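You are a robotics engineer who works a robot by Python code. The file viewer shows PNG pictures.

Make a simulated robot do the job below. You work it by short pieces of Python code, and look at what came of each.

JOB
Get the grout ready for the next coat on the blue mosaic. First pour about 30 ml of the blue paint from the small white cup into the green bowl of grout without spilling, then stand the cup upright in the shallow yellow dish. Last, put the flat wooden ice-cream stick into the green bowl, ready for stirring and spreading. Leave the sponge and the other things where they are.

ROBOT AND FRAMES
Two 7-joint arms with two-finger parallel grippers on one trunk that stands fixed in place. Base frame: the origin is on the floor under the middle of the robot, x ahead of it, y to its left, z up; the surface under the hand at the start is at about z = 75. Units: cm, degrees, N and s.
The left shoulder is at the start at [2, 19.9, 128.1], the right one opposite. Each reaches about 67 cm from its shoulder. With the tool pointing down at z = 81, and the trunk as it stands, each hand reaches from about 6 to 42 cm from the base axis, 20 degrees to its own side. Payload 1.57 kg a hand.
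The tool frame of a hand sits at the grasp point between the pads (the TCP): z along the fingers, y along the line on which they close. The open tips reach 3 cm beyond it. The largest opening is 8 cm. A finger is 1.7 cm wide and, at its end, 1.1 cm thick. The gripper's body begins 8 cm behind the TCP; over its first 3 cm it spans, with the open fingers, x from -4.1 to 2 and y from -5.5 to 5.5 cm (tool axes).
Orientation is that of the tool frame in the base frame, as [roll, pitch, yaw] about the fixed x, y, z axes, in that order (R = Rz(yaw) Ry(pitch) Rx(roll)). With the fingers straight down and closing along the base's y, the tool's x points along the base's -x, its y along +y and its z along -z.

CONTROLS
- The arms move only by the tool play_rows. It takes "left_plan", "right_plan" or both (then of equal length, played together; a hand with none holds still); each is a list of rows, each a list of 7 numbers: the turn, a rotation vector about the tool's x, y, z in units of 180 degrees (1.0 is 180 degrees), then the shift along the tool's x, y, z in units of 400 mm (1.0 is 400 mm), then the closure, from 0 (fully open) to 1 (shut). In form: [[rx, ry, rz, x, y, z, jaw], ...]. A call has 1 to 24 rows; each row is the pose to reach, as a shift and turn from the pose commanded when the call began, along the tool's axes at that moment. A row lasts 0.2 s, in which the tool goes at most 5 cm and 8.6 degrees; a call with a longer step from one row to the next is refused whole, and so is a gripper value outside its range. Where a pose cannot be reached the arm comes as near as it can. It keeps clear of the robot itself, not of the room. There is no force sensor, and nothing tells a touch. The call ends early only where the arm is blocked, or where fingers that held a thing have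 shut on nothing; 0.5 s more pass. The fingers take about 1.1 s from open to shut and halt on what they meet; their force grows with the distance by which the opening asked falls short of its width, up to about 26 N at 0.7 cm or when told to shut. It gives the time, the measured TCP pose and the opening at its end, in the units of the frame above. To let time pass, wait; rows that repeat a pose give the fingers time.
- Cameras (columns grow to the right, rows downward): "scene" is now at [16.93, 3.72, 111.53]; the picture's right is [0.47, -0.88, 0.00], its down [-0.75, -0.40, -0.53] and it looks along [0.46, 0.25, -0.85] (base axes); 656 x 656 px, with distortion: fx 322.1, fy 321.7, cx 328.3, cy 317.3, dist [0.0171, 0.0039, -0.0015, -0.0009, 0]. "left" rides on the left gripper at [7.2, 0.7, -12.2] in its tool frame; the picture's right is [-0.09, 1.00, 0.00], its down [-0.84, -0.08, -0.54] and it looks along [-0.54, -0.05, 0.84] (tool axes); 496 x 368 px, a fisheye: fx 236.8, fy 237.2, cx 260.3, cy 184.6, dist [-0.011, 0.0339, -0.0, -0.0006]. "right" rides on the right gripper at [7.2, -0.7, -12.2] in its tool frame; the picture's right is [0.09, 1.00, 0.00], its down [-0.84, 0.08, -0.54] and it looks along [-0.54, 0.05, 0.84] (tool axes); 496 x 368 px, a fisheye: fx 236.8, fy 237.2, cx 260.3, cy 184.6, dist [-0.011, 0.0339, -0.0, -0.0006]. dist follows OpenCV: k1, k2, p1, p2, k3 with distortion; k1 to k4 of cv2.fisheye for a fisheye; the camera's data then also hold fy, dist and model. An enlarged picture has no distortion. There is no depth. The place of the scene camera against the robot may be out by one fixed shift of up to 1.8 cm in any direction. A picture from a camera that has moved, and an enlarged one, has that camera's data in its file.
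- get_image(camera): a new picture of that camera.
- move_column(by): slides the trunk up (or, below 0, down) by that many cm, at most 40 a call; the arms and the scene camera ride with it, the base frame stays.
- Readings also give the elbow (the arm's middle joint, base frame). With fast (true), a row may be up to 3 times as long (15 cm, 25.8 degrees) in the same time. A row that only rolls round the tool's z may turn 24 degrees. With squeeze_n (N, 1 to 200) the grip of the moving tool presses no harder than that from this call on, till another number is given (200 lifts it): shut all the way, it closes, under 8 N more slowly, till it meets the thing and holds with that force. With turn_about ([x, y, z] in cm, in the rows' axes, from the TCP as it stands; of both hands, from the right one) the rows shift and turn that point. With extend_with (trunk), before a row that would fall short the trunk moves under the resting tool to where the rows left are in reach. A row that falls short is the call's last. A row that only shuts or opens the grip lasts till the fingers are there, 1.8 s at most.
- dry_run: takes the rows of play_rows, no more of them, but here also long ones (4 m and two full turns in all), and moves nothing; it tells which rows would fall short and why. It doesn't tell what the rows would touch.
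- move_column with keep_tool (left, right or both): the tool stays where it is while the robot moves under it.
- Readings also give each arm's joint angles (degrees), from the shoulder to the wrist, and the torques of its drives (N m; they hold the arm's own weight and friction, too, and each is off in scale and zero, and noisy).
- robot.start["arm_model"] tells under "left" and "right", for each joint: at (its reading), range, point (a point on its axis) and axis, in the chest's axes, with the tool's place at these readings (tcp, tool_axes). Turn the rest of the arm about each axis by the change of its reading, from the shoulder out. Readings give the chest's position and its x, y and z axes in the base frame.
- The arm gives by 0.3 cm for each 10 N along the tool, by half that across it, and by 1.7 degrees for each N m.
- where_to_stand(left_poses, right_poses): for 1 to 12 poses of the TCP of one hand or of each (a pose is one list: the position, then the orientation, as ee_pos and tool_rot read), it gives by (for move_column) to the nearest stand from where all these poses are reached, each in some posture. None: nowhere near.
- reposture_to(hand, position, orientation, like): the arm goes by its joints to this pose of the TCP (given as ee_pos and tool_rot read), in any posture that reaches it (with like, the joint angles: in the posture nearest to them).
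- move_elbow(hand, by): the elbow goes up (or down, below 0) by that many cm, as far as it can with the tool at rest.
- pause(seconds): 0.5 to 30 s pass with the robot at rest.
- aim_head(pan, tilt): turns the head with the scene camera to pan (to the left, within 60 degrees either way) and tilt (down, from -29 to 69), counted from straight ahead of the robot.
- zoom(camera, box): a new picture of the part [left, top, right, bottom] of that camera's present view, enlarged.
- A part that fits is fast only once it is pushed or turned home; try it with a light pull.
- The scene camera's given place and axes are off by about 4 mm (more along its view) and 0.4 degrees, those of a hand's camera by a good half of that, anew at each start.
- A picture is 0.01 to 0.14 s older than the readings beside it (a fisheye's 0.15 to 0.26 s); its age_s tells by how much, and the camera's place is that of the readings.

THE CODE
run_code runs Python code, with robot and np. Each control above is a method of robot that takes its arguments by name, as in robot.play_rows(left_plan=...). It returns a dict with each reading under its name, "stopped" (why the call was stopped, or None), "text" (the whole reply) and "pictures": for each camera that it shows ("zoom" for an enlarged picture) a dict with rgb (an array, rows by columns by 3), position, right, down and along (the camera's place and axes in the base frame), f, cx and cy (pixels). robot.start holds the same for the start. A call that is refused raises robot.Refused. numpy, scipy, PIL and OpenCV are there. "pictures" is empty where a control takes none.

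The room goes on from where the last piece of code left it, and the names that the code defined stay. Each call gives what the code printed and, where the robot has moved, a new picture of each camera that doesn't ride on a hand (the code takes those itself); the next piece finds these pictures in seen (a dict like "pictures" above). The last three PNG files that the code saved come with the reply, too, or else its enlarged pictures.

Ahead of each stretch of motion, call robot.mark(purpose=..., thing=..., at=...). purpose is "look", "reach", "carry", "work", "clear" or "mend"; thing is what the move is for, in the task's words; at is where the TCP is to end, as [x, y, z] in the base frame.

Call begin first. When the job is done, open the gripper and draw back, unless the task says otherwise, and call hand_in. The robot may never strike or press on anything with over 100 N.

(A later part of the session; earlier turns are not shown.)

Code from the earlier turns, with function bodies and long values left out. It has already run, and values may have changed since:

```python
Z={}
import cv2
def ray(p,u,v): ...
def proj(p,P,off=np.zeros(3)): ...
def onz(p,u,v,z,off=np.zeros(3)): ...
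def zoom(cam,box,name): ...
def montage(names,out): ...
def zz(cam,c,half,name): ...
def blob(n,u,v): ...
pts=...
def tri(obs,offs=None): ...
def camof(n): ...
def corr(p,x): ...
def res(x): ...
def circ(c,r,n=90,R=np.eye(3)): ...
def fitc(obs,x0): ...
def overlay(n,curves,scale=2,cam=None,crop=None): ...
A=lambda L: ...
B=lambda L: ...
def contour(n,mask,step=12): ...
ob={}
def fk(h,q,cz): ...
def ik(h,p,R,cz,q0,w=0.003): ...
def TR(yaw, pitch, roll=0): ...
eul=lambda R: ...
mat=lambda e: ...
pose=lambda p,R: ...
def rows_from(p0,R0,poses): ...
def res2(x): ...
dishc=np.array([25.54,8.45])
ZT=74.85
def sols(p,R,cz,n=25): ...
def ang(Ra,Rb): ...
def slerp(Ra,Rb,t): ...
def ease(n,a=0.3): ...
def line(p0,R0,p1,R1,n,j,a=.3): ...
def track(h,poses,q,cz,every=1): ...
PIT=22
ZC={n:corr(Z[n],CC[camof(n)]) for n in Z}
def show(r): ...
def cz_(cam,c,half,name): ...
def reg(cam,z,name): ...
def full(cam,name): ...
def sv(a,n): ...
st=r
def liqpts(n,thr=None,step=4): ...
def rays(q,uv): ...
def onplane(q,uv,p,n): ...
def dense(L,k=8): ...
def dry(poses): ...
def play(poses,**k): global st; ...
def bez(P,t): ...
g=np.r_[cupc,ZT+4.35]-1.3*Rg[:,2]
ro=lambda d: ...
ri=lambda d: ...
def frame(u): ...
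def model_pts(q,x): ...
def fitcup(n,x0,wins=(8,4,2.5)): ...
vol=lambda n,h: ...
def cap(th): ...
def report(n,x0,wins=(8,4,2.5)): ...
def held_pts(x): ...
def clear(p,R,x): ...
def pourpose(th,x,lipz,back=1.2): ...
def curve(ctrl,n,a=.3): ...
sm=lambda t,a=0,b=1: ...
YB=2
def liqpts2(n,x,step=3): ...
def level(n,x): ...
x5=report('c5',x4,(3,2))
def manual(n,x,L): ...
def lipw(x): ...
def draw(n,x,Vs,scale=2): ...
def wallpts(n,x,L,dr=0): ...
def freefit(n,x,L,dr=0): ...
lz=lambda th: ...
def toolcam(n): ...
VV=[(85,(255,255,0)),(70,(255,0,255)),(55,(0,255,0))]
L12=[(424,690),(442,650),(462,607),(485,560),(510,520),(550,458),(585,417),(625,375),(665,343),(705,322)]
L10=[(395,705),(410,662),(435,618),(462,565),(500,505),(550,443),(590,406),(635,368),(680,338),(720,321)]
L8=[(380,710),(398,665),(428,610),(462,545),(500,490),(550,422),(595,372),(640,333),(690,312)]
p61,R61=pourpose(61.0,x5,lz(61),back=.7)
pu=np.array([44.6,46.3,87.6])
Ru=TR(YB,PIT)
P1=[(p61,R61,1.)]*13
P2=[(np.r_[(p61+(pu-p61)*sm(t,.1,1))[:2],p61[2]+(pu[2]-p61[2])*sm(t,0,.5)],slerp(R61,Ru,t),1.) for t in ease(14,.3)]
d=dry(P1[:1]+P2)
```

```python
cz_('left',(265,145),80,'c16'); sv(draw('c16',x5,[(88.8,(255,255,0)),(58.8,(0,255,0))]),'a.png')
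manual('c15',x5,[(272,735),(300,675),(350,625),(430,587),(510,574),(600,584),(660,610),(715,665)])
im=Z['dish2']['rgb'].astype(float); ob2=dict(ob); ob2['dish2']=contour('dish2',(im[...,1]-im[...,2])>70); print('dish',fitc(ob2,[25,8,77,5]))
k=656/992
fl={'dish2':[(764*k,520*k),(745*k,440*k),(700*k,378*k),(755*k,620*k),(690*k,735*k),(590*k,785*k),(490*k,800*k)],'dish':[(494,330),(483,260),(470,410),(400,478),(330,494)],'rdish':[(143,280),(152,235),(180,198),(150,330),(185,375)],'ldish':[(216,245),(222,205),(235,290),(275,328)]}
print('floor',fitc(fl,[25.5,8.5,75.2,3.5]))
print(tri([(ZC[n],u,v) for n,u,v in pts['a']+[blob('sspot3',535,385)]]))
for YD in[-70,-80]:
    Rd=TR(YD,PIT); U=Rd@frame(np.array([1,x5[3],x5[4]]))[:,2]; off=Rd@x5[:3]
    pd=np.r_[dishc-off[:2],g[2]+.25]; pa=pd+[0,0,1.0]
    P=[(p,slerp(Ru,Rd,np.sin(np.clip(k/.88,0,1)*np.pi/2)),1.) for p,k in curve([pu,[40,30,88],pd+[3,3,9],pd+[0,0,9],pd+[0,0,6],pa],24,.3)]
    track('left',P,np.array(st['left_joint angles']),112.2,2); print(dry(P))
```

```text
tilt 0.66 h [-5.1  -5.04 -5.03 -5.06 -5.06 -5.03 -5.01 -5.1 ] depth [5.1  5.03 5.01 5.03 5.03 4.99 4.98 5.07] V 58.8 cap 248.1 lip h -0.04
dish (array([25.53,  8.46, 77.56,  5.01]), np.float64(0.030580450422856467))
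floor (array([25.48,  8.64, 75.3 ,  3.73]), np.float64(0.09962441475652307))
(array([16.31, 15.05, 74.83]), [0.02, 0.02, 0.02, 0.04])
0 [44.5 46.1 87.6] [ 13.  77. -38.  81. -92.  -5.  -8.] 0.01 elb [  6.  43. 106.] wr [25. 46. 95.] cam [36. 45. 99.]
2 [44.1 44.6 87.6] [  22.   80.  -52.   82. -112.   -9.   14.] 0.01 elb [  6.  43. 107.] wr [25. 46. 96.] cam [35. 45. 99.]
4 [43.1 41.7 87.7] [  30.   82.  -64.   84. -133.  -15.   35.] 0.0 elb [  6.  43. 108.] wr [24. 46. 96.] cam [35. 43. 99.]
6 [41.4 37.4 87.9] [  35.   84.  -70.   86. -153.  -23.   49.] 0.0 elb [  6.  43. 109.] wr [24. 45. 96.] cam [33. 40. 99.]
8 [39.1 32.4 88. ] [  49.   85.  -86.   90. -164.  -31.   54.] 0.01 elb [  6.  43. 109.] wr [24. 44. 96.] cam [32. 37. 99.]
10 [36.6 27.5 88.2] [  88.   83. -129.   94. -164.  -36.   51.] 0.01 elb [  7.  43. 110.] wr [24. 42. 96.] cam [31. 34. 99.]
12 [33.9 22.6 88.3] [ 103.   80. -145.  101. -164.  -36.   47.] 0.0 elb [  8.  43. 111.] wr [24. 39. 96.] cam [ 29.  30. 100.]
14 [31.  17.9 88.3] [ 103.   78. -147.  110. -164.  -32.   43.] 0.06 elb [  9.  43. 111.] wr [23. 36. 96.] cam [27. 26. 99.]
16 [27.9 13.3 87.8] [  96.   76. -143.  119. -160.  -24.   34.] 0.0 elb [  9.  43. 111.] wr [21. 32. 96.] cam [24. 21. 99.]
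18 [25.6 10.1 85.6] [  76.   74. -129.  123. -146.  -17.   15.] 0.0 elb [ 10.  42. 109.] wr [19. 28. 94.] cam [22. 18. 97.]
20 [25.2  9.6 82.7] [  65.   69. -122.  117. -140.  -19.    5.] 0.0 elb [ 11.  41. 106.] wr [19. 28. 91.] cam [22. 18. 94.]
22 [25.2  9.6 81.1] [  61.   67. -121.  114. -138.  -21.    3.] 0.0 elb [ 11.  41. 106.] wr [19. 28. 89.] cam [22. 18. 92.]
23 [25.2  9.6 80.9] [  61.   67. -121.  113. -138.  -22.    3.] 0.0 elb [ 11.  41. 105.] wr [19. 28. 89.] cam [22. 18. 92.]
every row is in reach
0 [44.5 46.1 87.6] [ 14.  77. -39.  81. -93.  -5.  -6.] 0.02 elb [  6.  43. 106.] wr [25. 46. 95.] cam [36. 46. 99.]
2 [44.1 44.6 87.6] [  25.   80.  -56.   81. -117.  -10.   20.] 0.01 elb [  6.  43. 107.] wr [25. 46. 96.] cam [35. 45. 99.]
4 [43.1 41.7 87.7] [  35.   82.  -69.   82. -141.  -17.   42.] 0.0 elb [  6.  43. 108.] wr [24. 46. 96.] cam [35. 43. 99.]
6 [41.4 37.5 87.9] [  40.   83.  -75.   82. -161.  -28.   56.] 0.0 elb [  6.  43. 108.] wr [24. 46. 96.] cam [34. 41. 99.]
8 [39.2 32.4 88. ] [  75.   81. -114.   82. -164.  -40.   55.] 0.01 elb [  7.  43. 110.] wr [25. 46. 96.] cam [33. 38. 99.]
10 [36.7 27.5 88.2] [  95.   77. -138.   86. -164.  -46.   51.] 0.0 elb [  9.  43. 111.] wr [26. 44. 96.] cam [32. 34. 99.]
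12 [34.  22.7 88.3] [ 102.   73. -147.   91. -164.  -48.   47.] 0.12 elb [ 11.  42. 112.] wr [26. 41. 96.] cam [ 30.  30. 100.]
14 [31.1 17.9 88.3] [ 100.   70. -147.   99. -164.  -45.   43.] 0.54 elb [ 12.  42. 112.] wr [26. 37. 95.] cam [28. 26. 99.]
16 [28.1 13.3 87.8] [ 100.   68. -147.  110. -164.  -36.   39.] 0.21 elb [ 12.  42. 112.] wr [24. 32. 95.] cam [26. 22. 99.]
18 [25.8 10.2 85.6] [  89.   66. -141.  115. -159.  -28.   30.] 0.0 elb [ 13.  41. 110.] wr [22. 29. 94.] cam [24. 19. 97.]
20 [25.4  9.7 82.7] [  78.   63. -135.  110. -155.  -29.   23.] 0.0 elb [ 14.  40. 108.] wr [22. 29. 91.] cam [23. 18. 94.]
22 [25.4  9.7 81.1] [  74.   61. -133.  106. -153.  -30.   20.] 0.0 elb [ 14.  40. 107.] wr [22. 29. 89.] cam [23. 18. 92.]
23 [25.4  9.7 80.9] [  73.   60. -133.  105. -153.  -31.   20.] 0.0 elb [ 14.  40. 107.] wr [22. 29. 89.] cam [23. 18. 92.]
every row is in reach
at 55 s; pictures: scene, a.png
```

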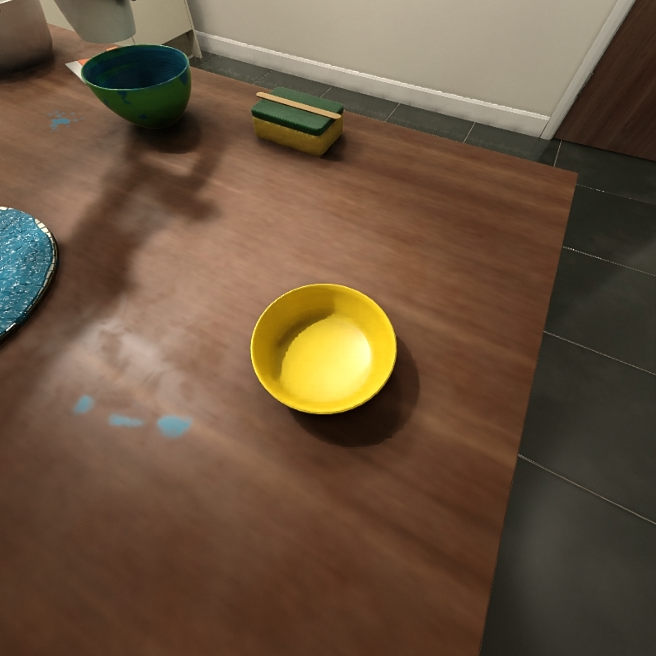

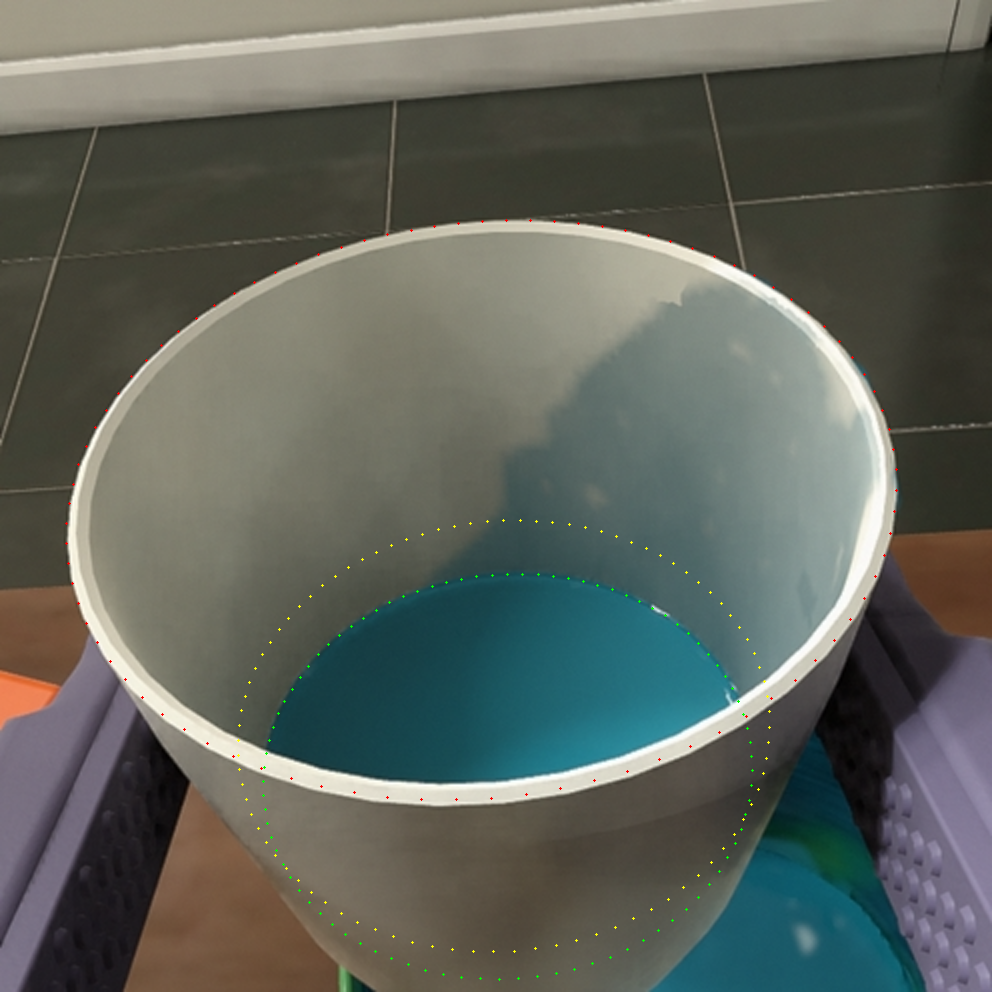

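```python
YD=-65
Rd=TR(YD,PIT); off=Rd@x5[:3]
pd=np.r_[dishc-off[:2],g[2]+.3]; pa=pd+[0,0,.9]
Pc=[(p,slerp(Ru,Rd,1-(1-np.clip(k/.9,0,1))**1.15),1.) for p,k in curve([pu,[42,36,87.8],[36,22,84],pd+[1.5,2,5.5],pd+[0,0,7],pd+[0,0,5],pa],24,.3)]
qq=track('left',Pc,np.array(st['left_joint angles']),112.2,1); print(dry(Pc))
def clear_dish(p,R):
    W=held_pts(x5)@R.T+p; return np.hypot(np.linalg.norm(W[:,:2]-dishc,axis=1)-4.95,W[:,2]-77.55).min()
print([round(float(clear_dish(p,R)),1) for p,R,_ in Pc[12:]],clear_dish(pd,Rd),min(clear(p,R,x5) for p,R,_ in Pc))
```

```text
0 [44.6 46.1 87.6] [ 11.  76. -36.  81. -89.  -4. -12.] 0.01 elb [  5.  43. 106.] wr [25. 46. 95.] cam [36. 45. 99.]
1 [44.4 45.6 87.6] [ 12.  77. -38.  82. -93.  -5.  -6.] 0.01 elb [  5.  43. 106.] wr [25. 45. 95.] cam [36. 45. 99.]
2 [44.2 44.7 87.6] [ 13.  78. -41.  83. -98.  -6.  -1.] 0.01 elb [  5.  43. 106.] wr [25. 45. 95.] cam [36. 44. 99.]
3 [43.8 43.4 87.5] [  14.   80.  -44.   85. -103.   -8.    4.] 0.0 elb [  5.  43. 107.] wr [24. 45. 95.] cam [35. 44. 99.]
4 [43.3 41.8 87.5] [  15.   81.  -47.   88. -108.  -10.    8.] 0.0 elb [  5.  43. 107.] wr [24. 44. 95.] cam [35. 42. 99.]
5 [42.6 39.9 87.3] [  16.   82.  -50.   90. -113.  -12.   13.] 0.0 elb [  5.  43. 108.] wr [23. 43. 95.] cam [34. 41. 99.]
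6 [41.7 37.6 87.1] [  17.   83.  -52.   93. -119.  -14.   16.] 0.0 elb [  5.  43. 108.] wr [23. 43. 95.] cam [33. 39. 98.]
7 [40.7 35.1 86.8] [  17.   84.  -55.   96. -124.  -15.   19.] 0.0 elb [  5.  43. 108.] wr [22. 42. 95.] cam [32. 38. 98.]
8 [39.6 32.7 86.6] [  17.   84.  -56.   99. -129.  -17.   22.] 0.0 elb [  5.  43. 108.] wr [22. 41. 94.] cam [32. 36. 98.]
9 [38.4 30.3 86.4] [  18.   85.  -58.  102. -134.  -18.   24.] 0.0 elb [  5.  43. 108.] wr [21. 40. 94.] cam [31. 34. 98.]
10 [37.2 27.9 86.2] [  18.   85.  -60.  104. -139.  -18.   25.] 0.0 elb [  5.  43. 108.] wr [21. 39. 94.] cam [30. 32. 97.]
11 [35.9 25.5 86. ] [  19.   84.  -61.  107. -144.  -18.   27.] 0.0 elb [  5.  43. 108.] wr [21. 38. 94.] cam [29. 31. 97.]
12 [34.5 23.2 85.8] [  20.   84.  -63.  109. -149.  -18.   29.] 0.0 elb [  5.  43. 108.] wr [20. 36. 94.] cam [28. 29. 97.]
13 [33.1 20.9 85.7] [  21.   83.  -65.  112. -153.  -18.   31.] 0.0 elb [  5.  43. 108.] wr [20. 35. 94.] cam [27. 27. 97.]
14 [31.6 18.6 85.7] [  22.   83.  -67.  115. -158.  -17.   33.] 0.0 elb [  5.  43. 107.] wr [20. 34. 94.] cam [26. 25. 97.]
15 [30.1 16.4 85.6] [  24.   82.  -70.  118. -163.  -16.   35.] 0.0 elb [  5.  43. 107.] wr [19. 32. 93.] cam [25. 23. 97.]
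16 [28.6 14.2 85.6] [  31.   81.  -79.  120. -164.  -14.   34.] 0.0 elb [  6.  43. 107.] wr [19. 31. 93.] cam [24. 21. 97.]
17 [27.1 12.2 85.5] [  35.   79.  -84.  123. -164.  -13.   32.] 0.0 elb [  6.  43. 107.] wr [18. 30. 93.] cam [23. 20. 97.]
18 [25.9 10.6 85.1] [  35.   77.  -85.  124. -164.  -11.   29.] 0.0 elb [  7.  43. 106.] wr [18. 28. 93.] cam [22. 18. 96.]
19 [25.2  9.8 83.9] [  28.   75.  -81.  123. -162.  -10.   24.] 0.0 elb [  6.  42. 105.] wr [17. 27. 92.] cam [21. 17. 95.]
20 [25.1  9.6 82.6] [  25.   72.  -79.  121. -161.  -10.   22.] 0.0 elb [  7.  42. 104.] wr [17. 27. 90.] cam [21. 17. 94.]
21 [25.1  9.6 81.6] [  24.   71.  -79.  118. -161.  -11.   21.] 0.0 elb [  7.  42. 103.] wr [17. 27. 90.] cam [21. 17. 93.]
22 [25.1  9.6 81.1] [  23.   70.  -79.  117. -162.  -12.   20.] 0.0 elb [  7.  41. 103.] wr [17. 27. 89.] cam [21. 17. 92.]
23 [25.1  9.6 80.9] [  23.   70.  -79.  116. -162.  -12.   20.] 0.0 elb [  7.  41. 103.] wr [17. 27. 89.] cam [21. 17. 92.]
every row is in reach
[9.6, 7.2, 4.9, 3.3, 3.2, 3.1, 2.8, 2.3, 2.0, 1.8, 1.6, 1.4] 0.4801342208497837 1.8355024203990948
at 55 s; pictures: scene
```

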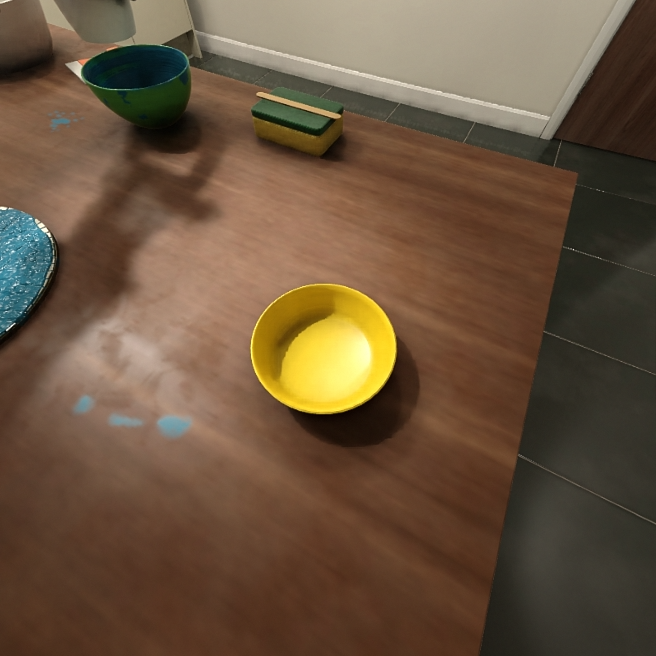

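```python
for YD in[-35,-45]:
    Rd=TR(YD,PIT); off=Rd@x5[:3]; hdd=np.array([np.cos(np.radians(YD)),np.sin(np.radians(YD)),0])
    pd=np.r_[dishc-off[:2],g[2]+.3]; pa=pd+[0,0,.9]
    Pc=[(p,slerp(Ru,Rd,sm(k,-.15,1.0)*1.05-.05),1.) for p,k in curve([pu,[42,36,87.8],[36,22,84],pd+[1.5,2,5],pd+[0,0,6],pd+[0,0,4.5],pa],24,.3)]
    ex=[(pd,Rd,0),(pd-3*hdd,Rd,0),(pd-6*hdd+[0,0,1],Rd,0)]
    qq=track('left',Pc+ex,np.array(st['left_joint angles']),112.2,2); print(dry(Pc),dry(Pc[1::2]+ex))
print([round(float(clear_dish(p,R)),1) for p,R,_ in Pc[12:]],min(clear(p,R,x5) for p,R,_ in Pc))
```

```text
0 [44.6 46.1 87.6] [ 11.  76. -36.  81. -83.  -4. -18.] 0.0 elb [  5.  43. 106.] wr [25. 45. 95.] cam [36. 45. 99.]
2 [44.2 44.7 87.6] [ 16.  79. -45.  86. -67.  -8. -30.] 0.01 elb [  5.  43. 107.] wr [25. 44. 95.] cam [36. 44. 99.]
4 [43.3 41.8 87.4] [ 17.  82. -50.  93. -57. -14. -40.] 0.0 elb [  5.  43. 107.] wr [24. 42. 95.] cam [35. 42. 99.]
6 [41.7 37.6 87.1] [ 16.  83. -53. 102. -53. -19. -46.] 0.0 elb [  5.  43. 108.] wr [22. 39. 95.] cam [33. 38. 98.]
8 [39.6 32.7 86.5] [ 13.  84. -55. 111. -54. -24. -50.] 0.0 elb [  4.  43. 108.] wr [20. 36. 94.] cam [31. 34. 98.]
10 [37.1 27.9 86. ] [ 11.  84. -57. 119. -55. -27. -54.] 0.0 elb [  4.  43. 108.] wr [18. 33. 94.] cam [29. 30. 97.]
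12 [34.4 23.2 85.6] [  9.  82. -60. 125. -56. -29. -60.] 0.0 elb [  4.  43. 107.] wr [16. 31. 93.] cam [26. 26. 97.]
14 [31.5 18.6 85.3] [  8.  79. -63. 131. -55. -31. -69.] 0.0 elb [  4.  43. 106.] wr [14. 28. 93.] cam [24. 22. 97.]
16 [28.4 14.2 85.1] [  7.  75. -67. 136. -53. -35. -81.] 0.0 elb [  4.  42. 104.] wr [12. 24. 93.] cam [21. 18. 96.]
18 [25.7 10.6 84.7] [  5.  68. -72. 139. -53. -40. -90.] 0.0 elb [  4.  41. 101.] wr [10. 22. 93.] cam [18. 15. 96.]
20 [24.6  9.2 82.6] [  2.  63. -73. 134. -58. -40. -90.] 0.0 elb [ 3. 40. 99.] wr [ 9. 20. 90.] cam [17. 14. 94.]
22 [24.6  9.2 81.1] [  1.  61. -73. 130. -62. -39. -86.] 0.0 elb [ 3. 40. 99.] wr [ 9. 20. 89.] cam [17. 14. 92.]
24 [24.6  9.2 80. ] [  1.  60. -73. 127. -64. -38. -84.] 0.0 elb [ 3. 39. 98.] wr [ 9. 20. 88.] cam [17. 14. 91.]
26 [19.6 12.6 81. ] [ -7.  71. -77. 131. -83. -44. -70.] 0.0 elb [  1.  42. 102.] wr [ 4. 24. 89.] cam [12. 17. 92.]
every row is in reach every row is in reach
0 [44.6 46.1 87.6] [ 11.  76. -36.  81. -83.  -4. -18.] 0.0 elb [  5.  43. 106.] wr [25. 45. 95.] cam [36. 45. 99.]
2 [44.2 44.7 87.6] [ 15.  79. -43.  85. -70.  -8. -28.] 0.01 elb [  5.  43. 106.] wr [25. 44. 95.] cam [36. 44. 99.]
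4 [43.3 41.8 87.5] [ 15.  81. -48.  92. -61. -12. -36.] 0.0 elb [  5.  43. 107.] wr [24. 42. 95.] cam [35. 42. 99.]
6 [41.7 37.6 87.1] [ 13.  83. -50. 101. -61. -16. -39.] 0.0 elb [  5.  43. 108.] wr [22. 40. 95.] cam [33. 38. 98.]
8 [39.6 32.7 86.5] [ 10.  85. -52. 108. -65. -19. -39.] 0.0 elb [  4.  43. 108.] wr [21. 37. 94.] cam [31. 34. 98.]
10 [37.2 27.9 86. ] [  8.  85. -53. 115. -71. -20. -40.] 0.0 elb [  4.  43. 108.] wr [19. 35. 94.] cam [29. 31. 97.]
12 [34.5 23.3 85.6] [  7.  84. -55. 120. -74. -20. -43.] 0.0 elb [  4.  43. 108.] wr [17. 33. 93.] cam [27. 27. 97.]
14 [31.6 18.7 85.3] [  6.  82. -58. 126. -72. -20. -52.] 0.0 elb [  4.  43. 107.] wr [16. 30. 93.] cam [24. 23. 97.]
16 [28.5 14.3 85.1] [  6.  78. -62. 132. -64. -21. -68.] 0.0 elb [  4.  43. 105.] wr [14. 27. 93.] cam [22. 20. 96.]
18 [25.8 10.8 84.6] [  7.  74. -68. 135. -57. -24. -82.] 0.0 elb [  4.  42. 103.] wr [12. 24. 93.] cam [19. 16. 96.]
20 [24.7  9.4 82.6] [  4.  68. -70. 131. -62. -25. -83.] 0.0 elb [  4.  41. 101.] wr [11. 23. 90.] cam [18. 15. 94.]
22 [24.7  9.4 81.1] [  3.  66. -69. 127. -67. -23. -78.] 0.0 elb [  4.  41. 100.] wr [11. 23. 89.] cam [18. 15. 92.]
24 [24.7  9.4 80. ] [  2.  64. -69. 124. -71. -23. -75.] 0.0 elb [  3.  40. 100.] wr [11. 23. 88.] cam [18. 15. 91.]
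26 [20.5 13.6 81. ] [ -4.  77. -73. 128. -96. -31. -52.] 0.0 elb [  2.  43. 104.] wr [ 7. 27. 89.] cam [14. 19. 92.]
every row is in reach every row is in reach
[10.0, 7.5, 5.0, 3.1, 2.7, 2.5, 2.3, 2.1, 1.9, 1.8, 1.6, 1.4] 1.7657502702270016
at 55 s; pictures: scene
```

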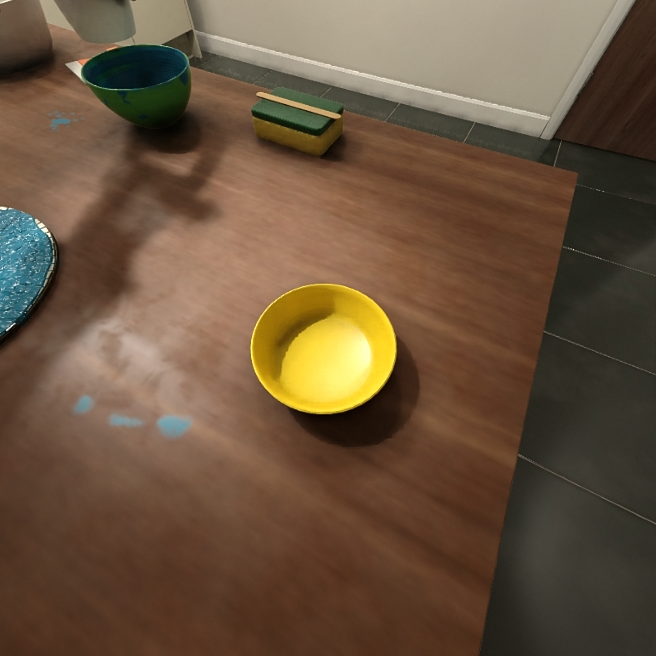

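```python
YD=-50
Rd=TR(YD,PIT); off=Rd@x5[:3]; hdd=np.array([np.cos(np.radians(YD)),np.sin(np.radians(YD)),0])
pd=np.r_[dishc-off[:2],g[2]+.3]; pa=pd+[0,0,.9]
Pc=[(p,slerp(Ru,Rd,sm(k,-.15,1.0)*1.05-.05),1.) for p,k in curve([pu,[42,36,87.8],[36,22,84],pd+[1.5,2,5],pd+[0,0,6],pd+[0,0,4.5],pa],24,.3)]
d=dry(Pc); print(d)
if d=='every row is in reach':
    robot.mark(purpose='carry',thing='small white cup into the shallow yellow dish',at=[float(v) for v in pd])
    play(Pc)
    cz_('left',(265,175),110,'c17'); cz_('scene',(324,300),150,'s17'); q=full('right','fr17'); c=proj(q,np.r_[dishc,78])[0]; print(c)
    cv=[(circ(np.r_[dishc,77.55],5.01),(255,0,0))]
    sv(overlay('c17',cv),'a.png'); sv(overlay('s17',cv,1.5),'b.png'); sv(overlay('fr17',[]),'left.png')
```

```text
every row is in reach
None t 60.0 L [24.7, 9.21, 80.88] [-179.9, -68.0, -49.9] 7.19 [-0.7, 66.1, -61.9, 124.9, -74.3, -14.3, -71.7] elb [3.14, 40.73, 100.5] chest [-0.07, -0.01, 112.17] tq [2.88, 4.18, 1.89, 4.15, -0.21, -0.44, 0.04]
 err [-0.08 -0.21 -0.01] 0.2
[425.11  46.87]
at 60 s; pictures: scene, a.png, b.png, left.png
```

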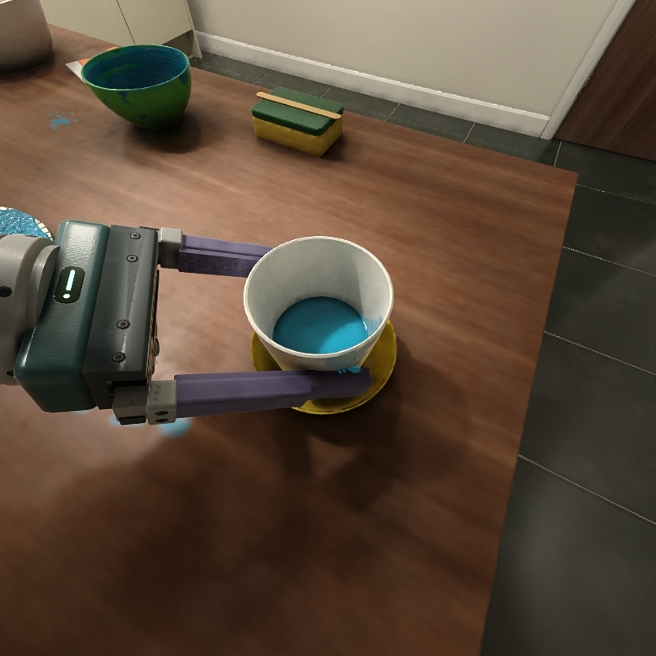

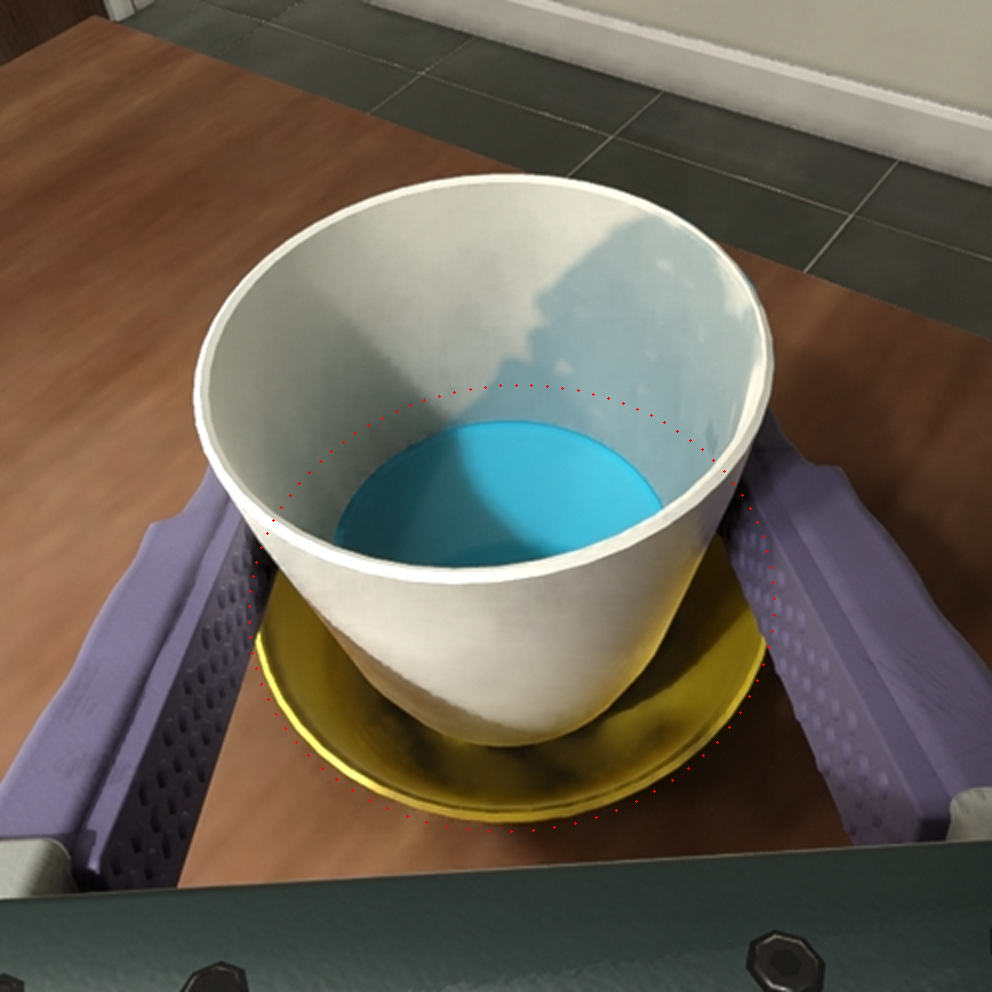

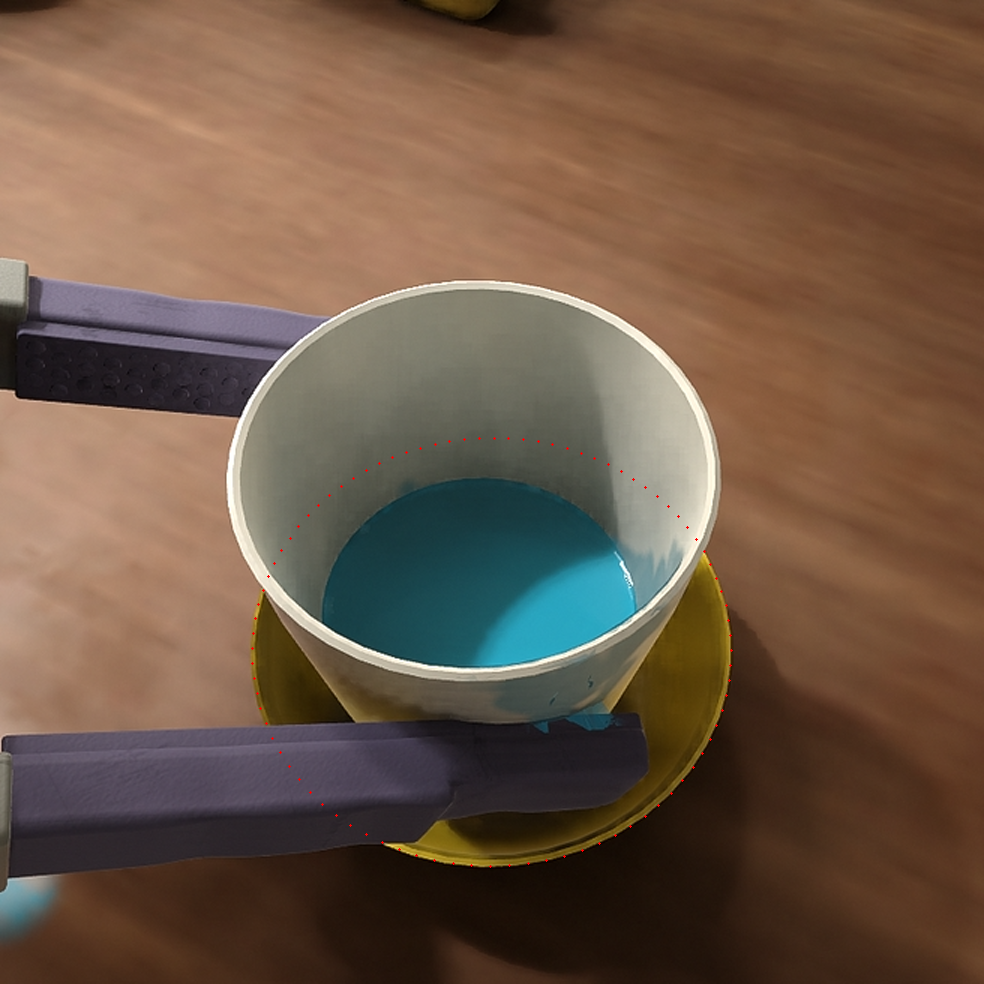

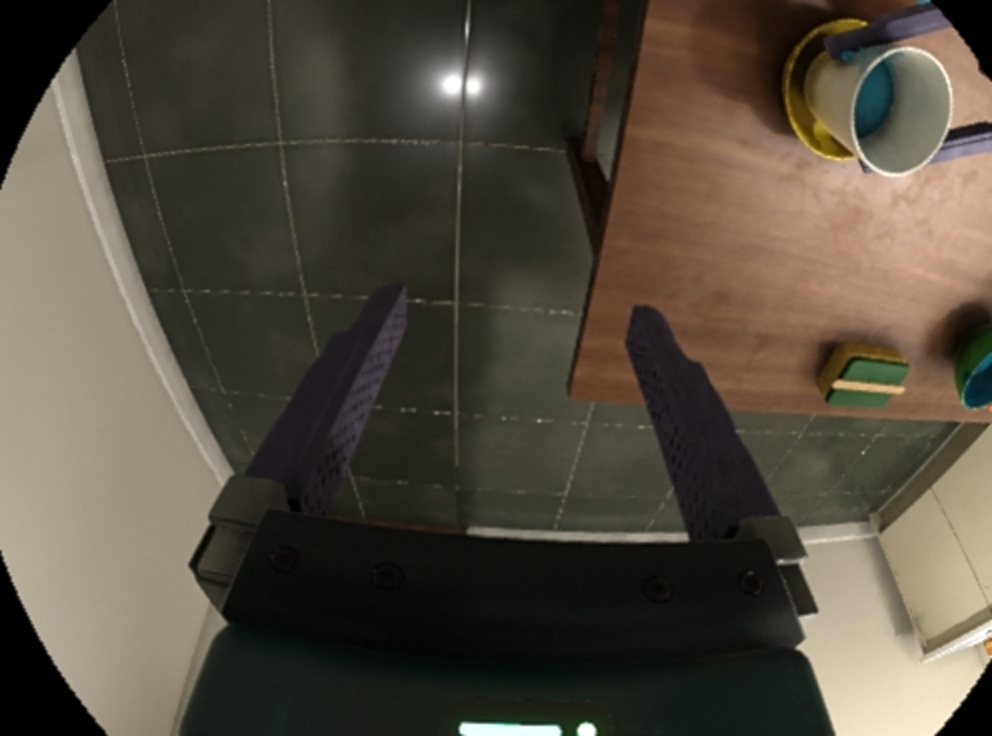

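```python
play([(pa+(pd-pa)*t,Rd,1.) for t in [.35,.65,.87,1]])
cz_('left',(265,175),110,'c18'); cz_('scene',(324,300),150,'s18')
robot.mark(purpose='clear',thing='small white cup',at=[float(v) for v in pd-6*hdd+[0,0,1]])
play([(pd,Rd,0.)])
cz_('left',(265,175),110,'c19'); cz_('scene',(324,300),150,'s19')
montage(['c18','c19'],'a.png'); montage(['s18','s19'],'b.png')
cz_('right',(430,187),35,'rsp19'); cz_('scene',(330,120),30,'ssp19'); sv(np.hstack([cv2.resize(Z[n]['rgb'],(992,992),interpolation=cv2.INTER_CUBIC) for n in['rsp19','ssp19']]),'m1.png')
```

```text
None t 61.4 L [24.82, 9.39, 80.11] [-179.9, -68.1, -49.9] 7.19 [-2.0, 64.5, -60.6, 122.6, -79.6, -13.4, -67.4] elb [3.04, 40.59, 99.59] chest [-0.07, 0.0, 112.17] tq [1.72, 4.1, 1.15, 2.7, -0.09, 0.0, 0.01]
 err [ 0.04 -0.03  0.12] 0.22
None t 62.6 L [24.88, 9.28, 79.94] [-179.9, -68.1, -49.9] 8.01 [-2.1, 64.4, -60.5, 122.3, -80.3, -13.3, -66.8] elb [2.74, 40.64, 99.94] chest [-0.07, -0.01, 112.17] tq [2.02, 3.73, 1.63, 3.43, -0.19, -0.54, 0.09]
 err [ 0.1  -0.14 -0.05] 0.22
at 63 s; pictures: scene, a.png, b.png, m1.png
```

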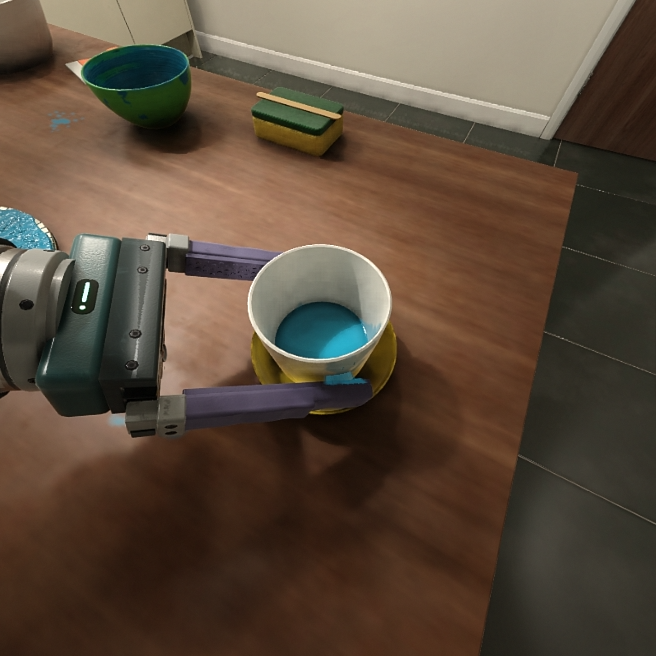

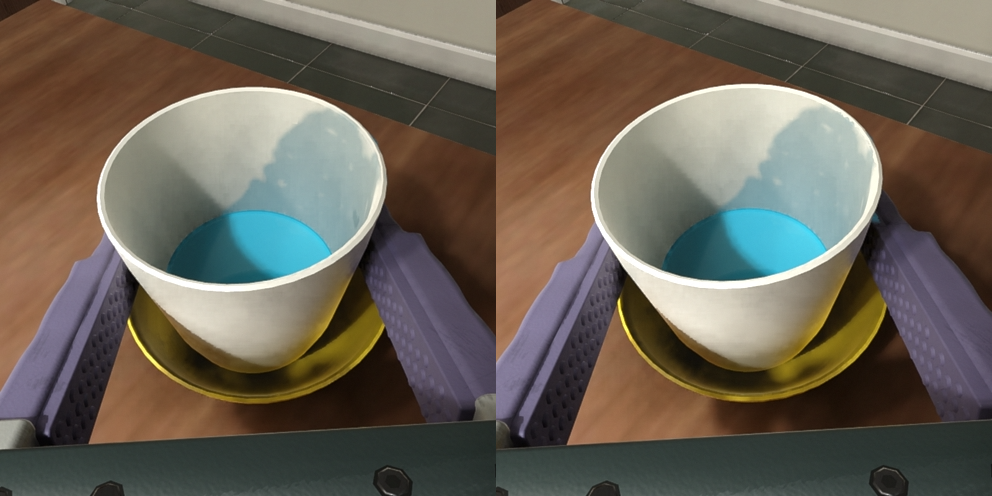

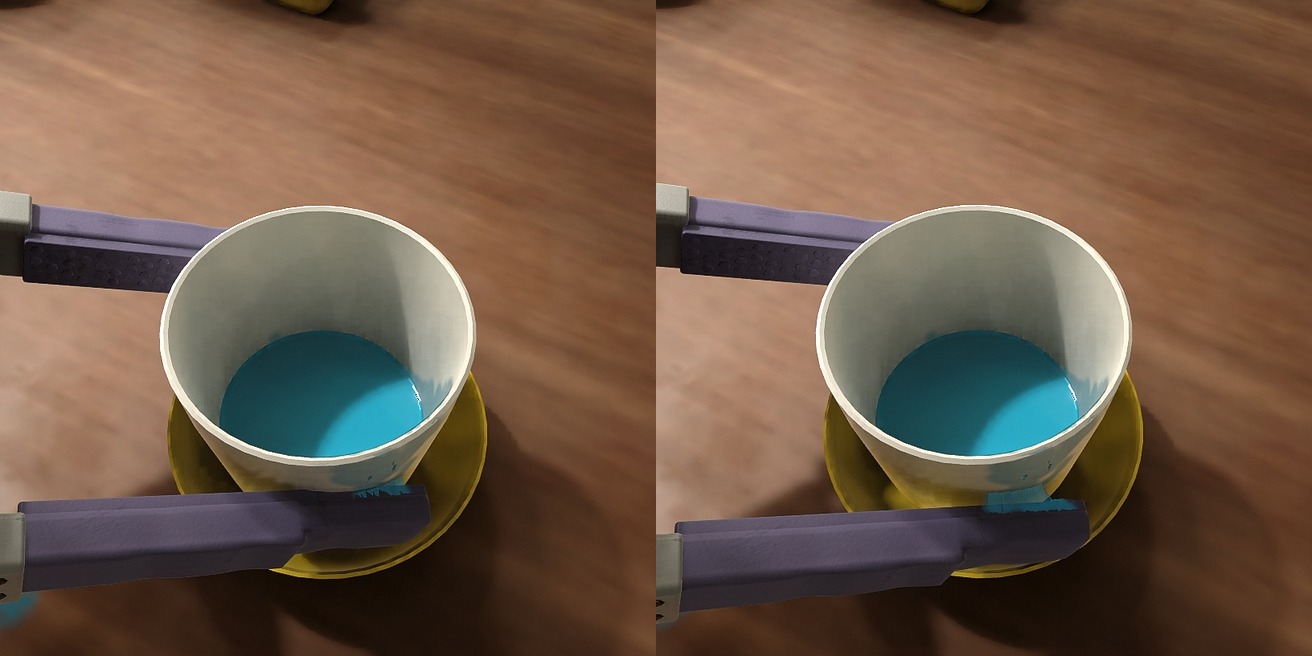

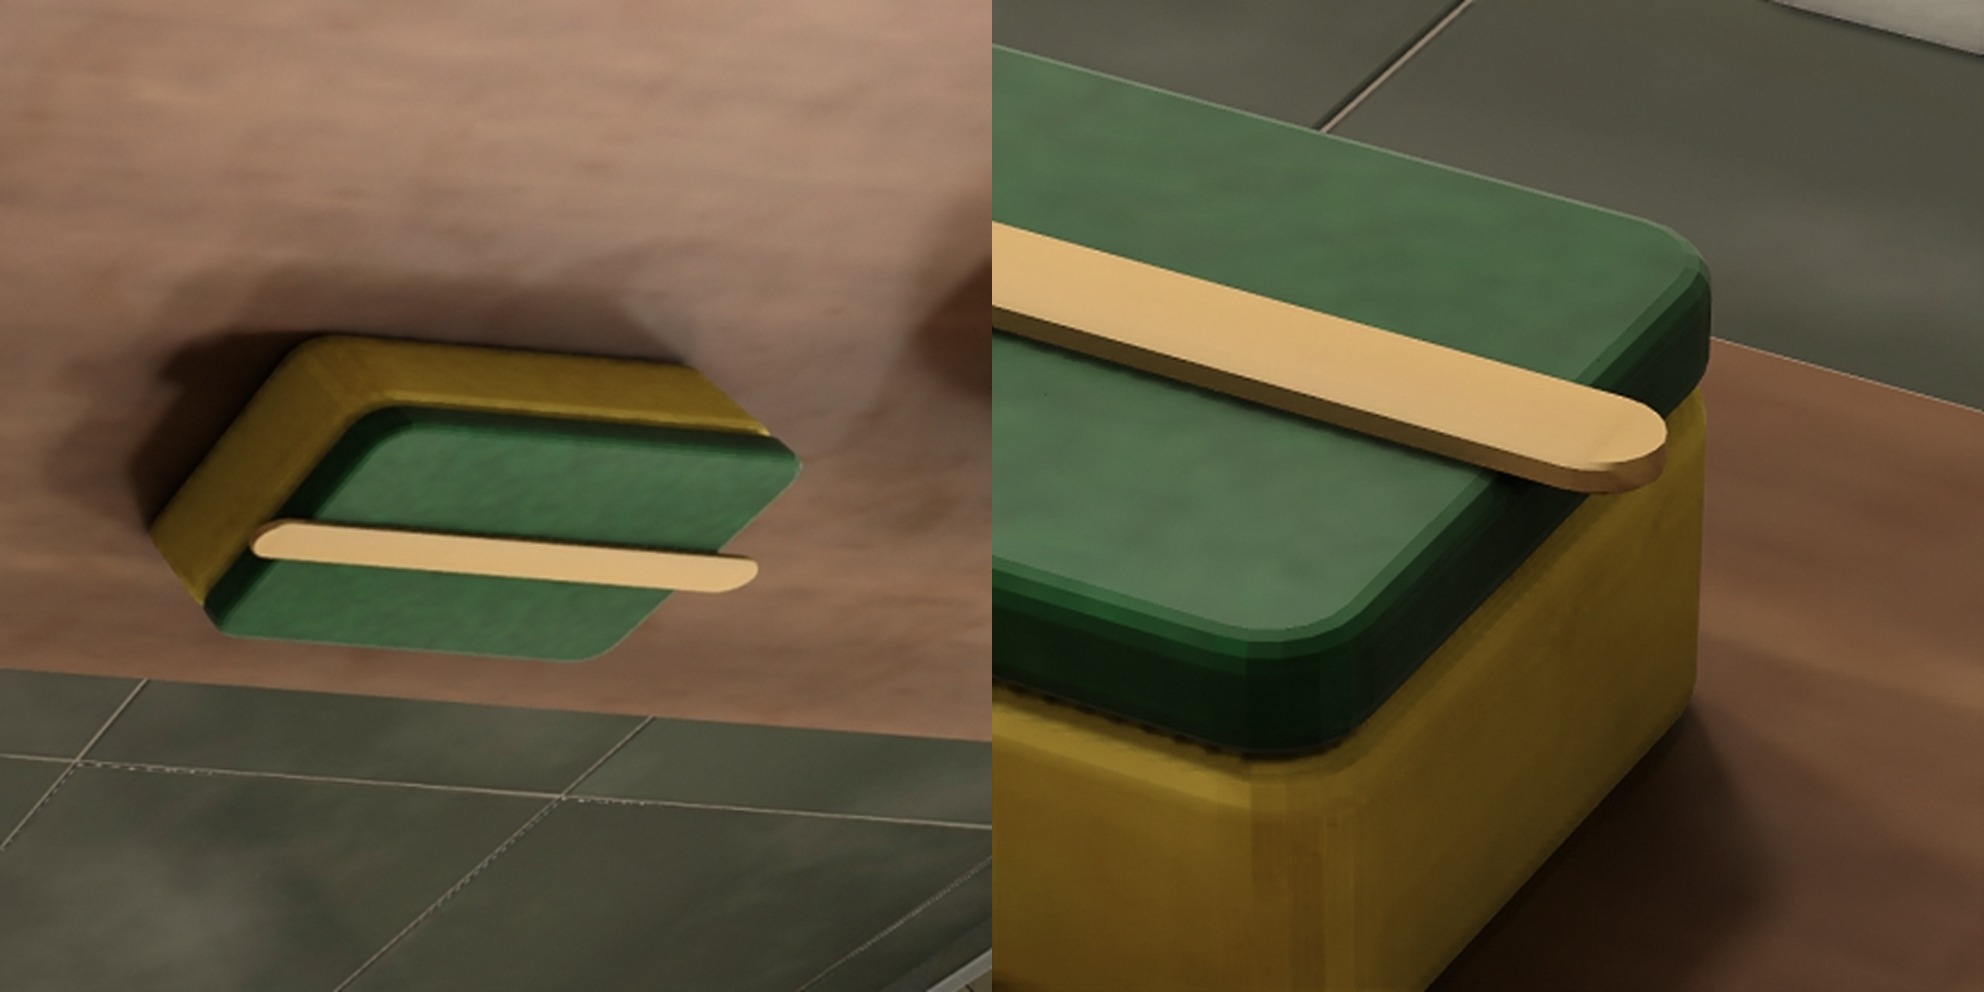

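```python
k6=656/992
S6=lambda u,v:((u+.5)*k6-.5,(v+.5)*k6-.5); S4=lambda u,v:((u+.5)/2-.5,(v+.5)/2-.5)
oR=[('ssp19',*S6(607,433)),('rsp19',*S4(282,540)),('sp2',*S4(822,300)),('lsp',126,280),('stR',371,320)]
oL=[('rsp19',*S4(728,575)),('sp2',*S4(228,528)),('lsp',380,261.5),('rsp',337,286),('stL',300,296)]
sR,e=tri([(ZC[n],u,v) for n,u,v in oR]); print(sR,e); sL,e=tri([(ZC[n],u,v) for n,u,v in oL]); print(sL,e)
zt=sR[2]
print('stick',[onz(ZC['ssp19'],*S6(u,v),zt) for u,v in [(636,398),(578,468),(668,447),(0,222),(0,307)]])
print('top flat edge',[onz(ZC['ssp19'],*S6(u,v),zt-.2) for u,v in [(358,603),(488,475),(578,378),(688,268),(0,558),(230,622)]])
print('face top',[onz(ZC['ssp19'],*S6(u,v),zt-.4) for u,v in [(378,630),(520,487),(705,290)]])
print('base',[onz(ZC['ssp19'],*S6(u,v),ZT+.08) for u,v in [(433,990),(690,715)]],[onz(ZC['sp2'],*S4(u,v),ZT+.08) for u,v in [(910,290),(905,470)]])
```

```text
[51.16 20.67 78.24] [0.03, 0.17, 0.13, 0.1, 0.07]
[51.18 31.05 78.21] [0.11, 0.12, 0.07, 0.07, 0.06]
stick [array([51.61, 20.69, 78.24]), array([50.6 , 20.62, 78.24]), array([51.14, 20.21, 78.24]), array([51.59, 25.77, 78.24]), array([50.56, 25.17, 78.24])]
top flat edge [array([48.72, 21.3 , 78.04]), array([50.58, 21.3 , 78.04]), array([52.02, 21.35, 78.04]), array([53.75, 21.36, 78.04]), array([48.06, 23.69, 78.04]), array([48.1 , 21.94, 78.04])]
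face top [array([48.82, 21.21, 77.84]), array([50.9 , 21.22, 77.84]), array([53.92, 21.3 , 77.84])]
base [array([49.59, 21.2 , 74.93]), array([53.73, 21.19, 74.93])] [array([53.48, 21.11, 74.93]), array([48.73, 21.15, 74.93])]
at 63 s; pictures: none, as the robot has not moved
```

```python
box=lambda a,b,c:np.stack(np.meshgrid(a,b,c),-1).reshape(-1,3)
def hand_pts(j):
    w=4*(1-j)
    f1=box([-.87,0,.87],[-w-1.1,-w-.55,-w,w,w+.55,w+1.1],np.arange(0,3.1,.25)); f2=box([-.9,0,.9],[-w-1.6,-w,w,w+1.6],np.arange(-8,.1,.5)); b=box(np.linspace(-4.1,2,7),np.linspace(-5.5,5.5,12),[-8,-9.5,-11])
    wr=np.vstack([circ([0,0,z],5.5,24) for z in np.arange(-26,-11,2)]); cm=box([5,8,11],[-2.5,0,3],[-17,-14,-11])
    return np.vstack([f1,f2,b,wr,cm])
def d_cup(W):
    dz=W[:,2]-82.75; dr=np.linalg.norm(W[:,:2]-dishc,axis=1)-ro(np.clip(-dz,0,7.5)); return np.hypot(dr.clip(0),dz.clip(0)).min()
def d_sp(W): return np.linalg.norm((np.abs(W-[51.2,25.9,76.45])-[3.35,4.75,1.6]).clip(0),axis=1).min()
PS=18; Rs=TR(0,PS,-90); JS=1-2.4/8
gs_=np.array([51.14,20.1,78.45])-1.9*Rs[:,2]; ps=gs_-2.8*Rs[:,2]+[0,-.4,0]
pr=pd-5.5*hdd+[0,0,.8]
P1=[(bez([pd,pd-3.5*hdd,pr],t),Rd,0.) for t in ease(6,.4)]
P2=[(p,slerp(Rd,Rs,np.clip((k-.03)/.82,0,1)),JS*float(np.clip((k-.15)/.5,0,1))) for p,k in curve([pr,pr-5*hdd+[0,0,6],[30,24,88],[41,20,83.5],ps],22,.25)]
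qq=track('left',P1+P2+[(gs_,Rs,JS)],np.array(st['left_joint angles']),112.2,2)
for p,R,j in P1+P2+[(gs_,Rs,JS)]:
    W=hand_pts(j)@R.T+p; print((round(float(d_cup(W)),1),round(float(d_sp(W)),1),round(float(W[:,2].min()-ZT),1)),end=' ')
print(max(ang(a[1],b[1]) for a,b in zip(P2[:-1],P2[1:])))
print(dry(P1[-1:]+P2+[(gs_,Rs,JS)]))
```

```text
0 [24.5  9.7 80. ] [ -3.  65. -60. 123. -84. -13. -63.] 0.0 elb [  3.  41. 100.] wr [12. 25. 88.] cam [19. 16. 91.]
2 [22.8 11.8 80.2] [  -4.   72.  -64.  124. -100.  -19.  -47.] 0.0 elb [  3.  42. 102.] wr [10. 27. 88.] cam [17. 18. 91.]
4 [21.4 13.5 80.7] [  -5.   77.  -67.  125. -107.  -24.  -39.] 0.0 elb [  2.  43. 104.] wr [ 9. 28. 89.] cam [16. 20. 92.]
6 [21.2 13.7 80.9] [  -5.   78.  -67.  125. -108.  -25.  -39.] 0.0 elb [  2.  43. 105.] wr [ 9. 29. 89.] cam [15. 20. 92.]
8 [20.8 14.5 82. ] [  -6.   81.  -68.  127. -109.  -28.  -35.] 0.0 elb [  2.  43. 106.] wr [ 8. 29. 90.] cam [15. 21. 93.]
10 [21.3 16.4 84. ] [  -7.   85.  -69.  128. -110.  -37.  -23.] 0.0 elb [  2.  43. 108.] wr [ 7. 31. 90.] cam [15. 24. 94.]
12 [24.2 18.6 85.4] [  -6.   85.  -68.  126. -106.  -44.   -9.] 0.0 elb [  2.  43. 108.] wr [ 8. 31. 90.] cam [18. 27. 95.]
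14 [27.8 20.  85.8] [ -4.  81. -65. 124. -96. -45.   0.] 0.0 elb [  3.  43. 106.] wr [10. 30. 90.] cam [20. 29. 94.]
16 [31.7 20.6 85.4] [ -1.  74. -62. 122. -83. -44.   3.] 0.0 elb [  3.  42. 104.] wr [12. 28. 89.] cam [23. 30. 92.]
18 [35.5 20.8 84.6] [  4.  66. -59. 119. -66. -44.   2.] 0.0 elb [  4.  41. 100.] wr [15. 26. 89.] cam [26. 30. 90.]
20 [39.2 20.6 83.5] [  9.  56. -57. 115. -50. -47.   0.] 0.0 elb [ 6. 38. 97.] wr [19. 23. 89.] cam [29. 29. 88.]
22 [42.8 20.2 82. ] [ 15.  46. -55. 107. -38. -49.   0.] 0.0 elb [ 8. 36. 95.] wr [23. 20. 88.] cam [31. 27. 86.]
24 [45.3 19.8 80.7] [ 19.  41. -56.  98. -38. -45.   1.] 0.0 elb [10. 34. 94.] wr [25. 20. 87.] cam [34. 27. 85.]
26 [46.5 19.7 80. ] [ 21.  39. -56.  93. -39. -42.   2.] 0.0 elb [10. 33. 94.] wr [27. 20. 86.] cam [35. 27. 84.]
28 [49.3 20.1 79. ] [ 25.  34. -55.  82. -41. -37.   4.] 0.0 elb [12. 31. 94.] wr [29. 20. 86.] cam [38. 27. 83.]
(0.2, 20.4, 3.2) (0.3, 20.6, 3.2) (0.5, 21.0, 3.4) (1.1, 21.5, 3.7) (1.5, 21.8, 3.9) (1.6, 21.9, 4.0) (1.7, 21.9, 4.1) (1.8, 22.1, 4.6) (1.9, 22.2, 5.1) (1.7, 22.1, 5.8) (1.9, 21.6, 6.5) (2.2, 20.8, 6.7) (3.1, 19.7, 6.5) (4.2, 18.3, 6.2) (5.4, 16.9, 5.8) (7.0, 15.3, 5.5) (7.8, 13.7, 5.2) (7.2, 12.0, 4.9) (6.8, 10.3, 4.7) (5.7, 8.5, 4.6) (4.8, 6.7, 4.5) (4.1, 4.9, 4.5) (3.4, 3.0, 4.0) (3.2, 1.5, 3.3) (3.0, 0.5, 2.8) (2.8, 0.5, 2.3) (2.7, 0.6, 2.0) (2.7, 0.6, 1.9) (3.1, 0.1, 1.1) 8.466678726135036
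every row is in reach
at 63 s; pictures: scene
```

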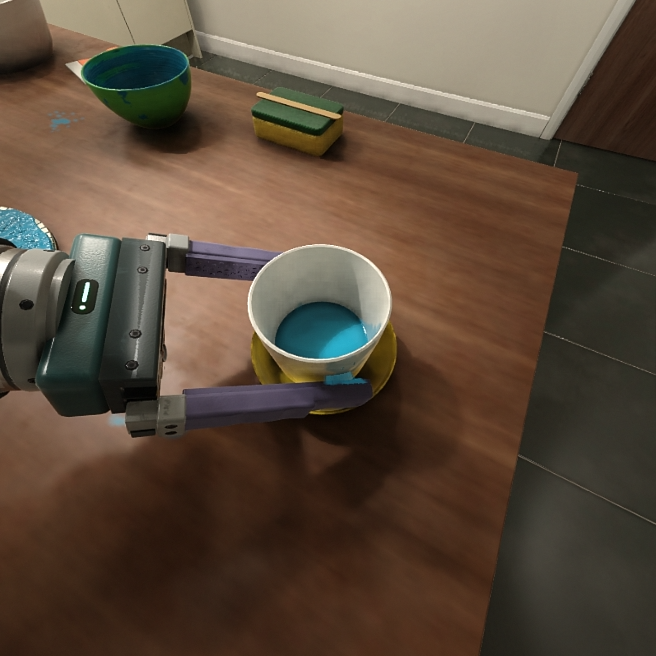

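```python
PS=20; Rs=TR(0,PS,-90)
gs_=np.array([51.14,20.1,78.45])-1.9*Rs[:,2]; ps=gs_-2.8*Rs[:,2]+[0,-.5,0]
P2=[(p,slerp(Rd,Rs,np.clip((k-.03)/.83,0,1)),JS*float(np.clip((k-.15)/.5,0,1))) for p,k in curve([pr,pr-5*hdd+[0,0,6],[30,24,88],[41,20,83.5],ps],22,.25)]
d=dry(P1[-1:]+P2+[(gs_,Rs,JS)]); print(d)
if d=='every row is in reach':
    play(P1)
    robot.mark(purpose='reach',thing='flat wooden ice-cream stick',at=[float(v) for v in gs_])
    play(P2)
    def views(tag,X,hl=45,hs=40,hr=30):
        out=[]
        for cam,h in[('left',hl),('scene',hs),('right',hr)]:
            q=full(cam,'f'+cam+tag); c=proj(q,X)[0]; H,W=q['rgb'].shape[:2]; c=np.clip(c,h,[W-h,H-h]); cz_(cam,c,h,cam+tag)
            sv(cv2.resize(Z[cam+tag]['rgb'],(992,992),interpolation=cv2.INTER_CUBIC),cam+'.png')
    views('20',[50,20.5,78.4],60)
```

```text
every row is in reach
None t 64.4 L [21.14, 13.8, 80.76] [180.0, -68.1, -49.8] 8.01 [-7.6, 77.4, -64.5, 124.9, -108.4, -24.3, -38.7] elb [2.26, 42.51, 104.64] chest [-0.07, -0.01, 112.17] tq [2.25, 5.03, 1.1, 3.2, -0.11, -0.8, 0.03]
 err [-0.1   0.17 -0.03] 0.22
None t 69.1 L [46.81, 19.56, 80.05] [110.0, 0.1, 90.2] 2.28 [20.4, 38.1, -53.5, 93.8, -33.8, -42.5, -3.9] elb [10.56, 33.2, 93.81] chest [0.06, 0.06, 112.23] tq [7.59, 2.44, 2.77, 3.61, -0.47, 0.09, 0.01]
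 err [ 0.09 -0.04 -0.01] 0.22
at 69 s; pictures: scene, left.png, scene.png, right.png
```

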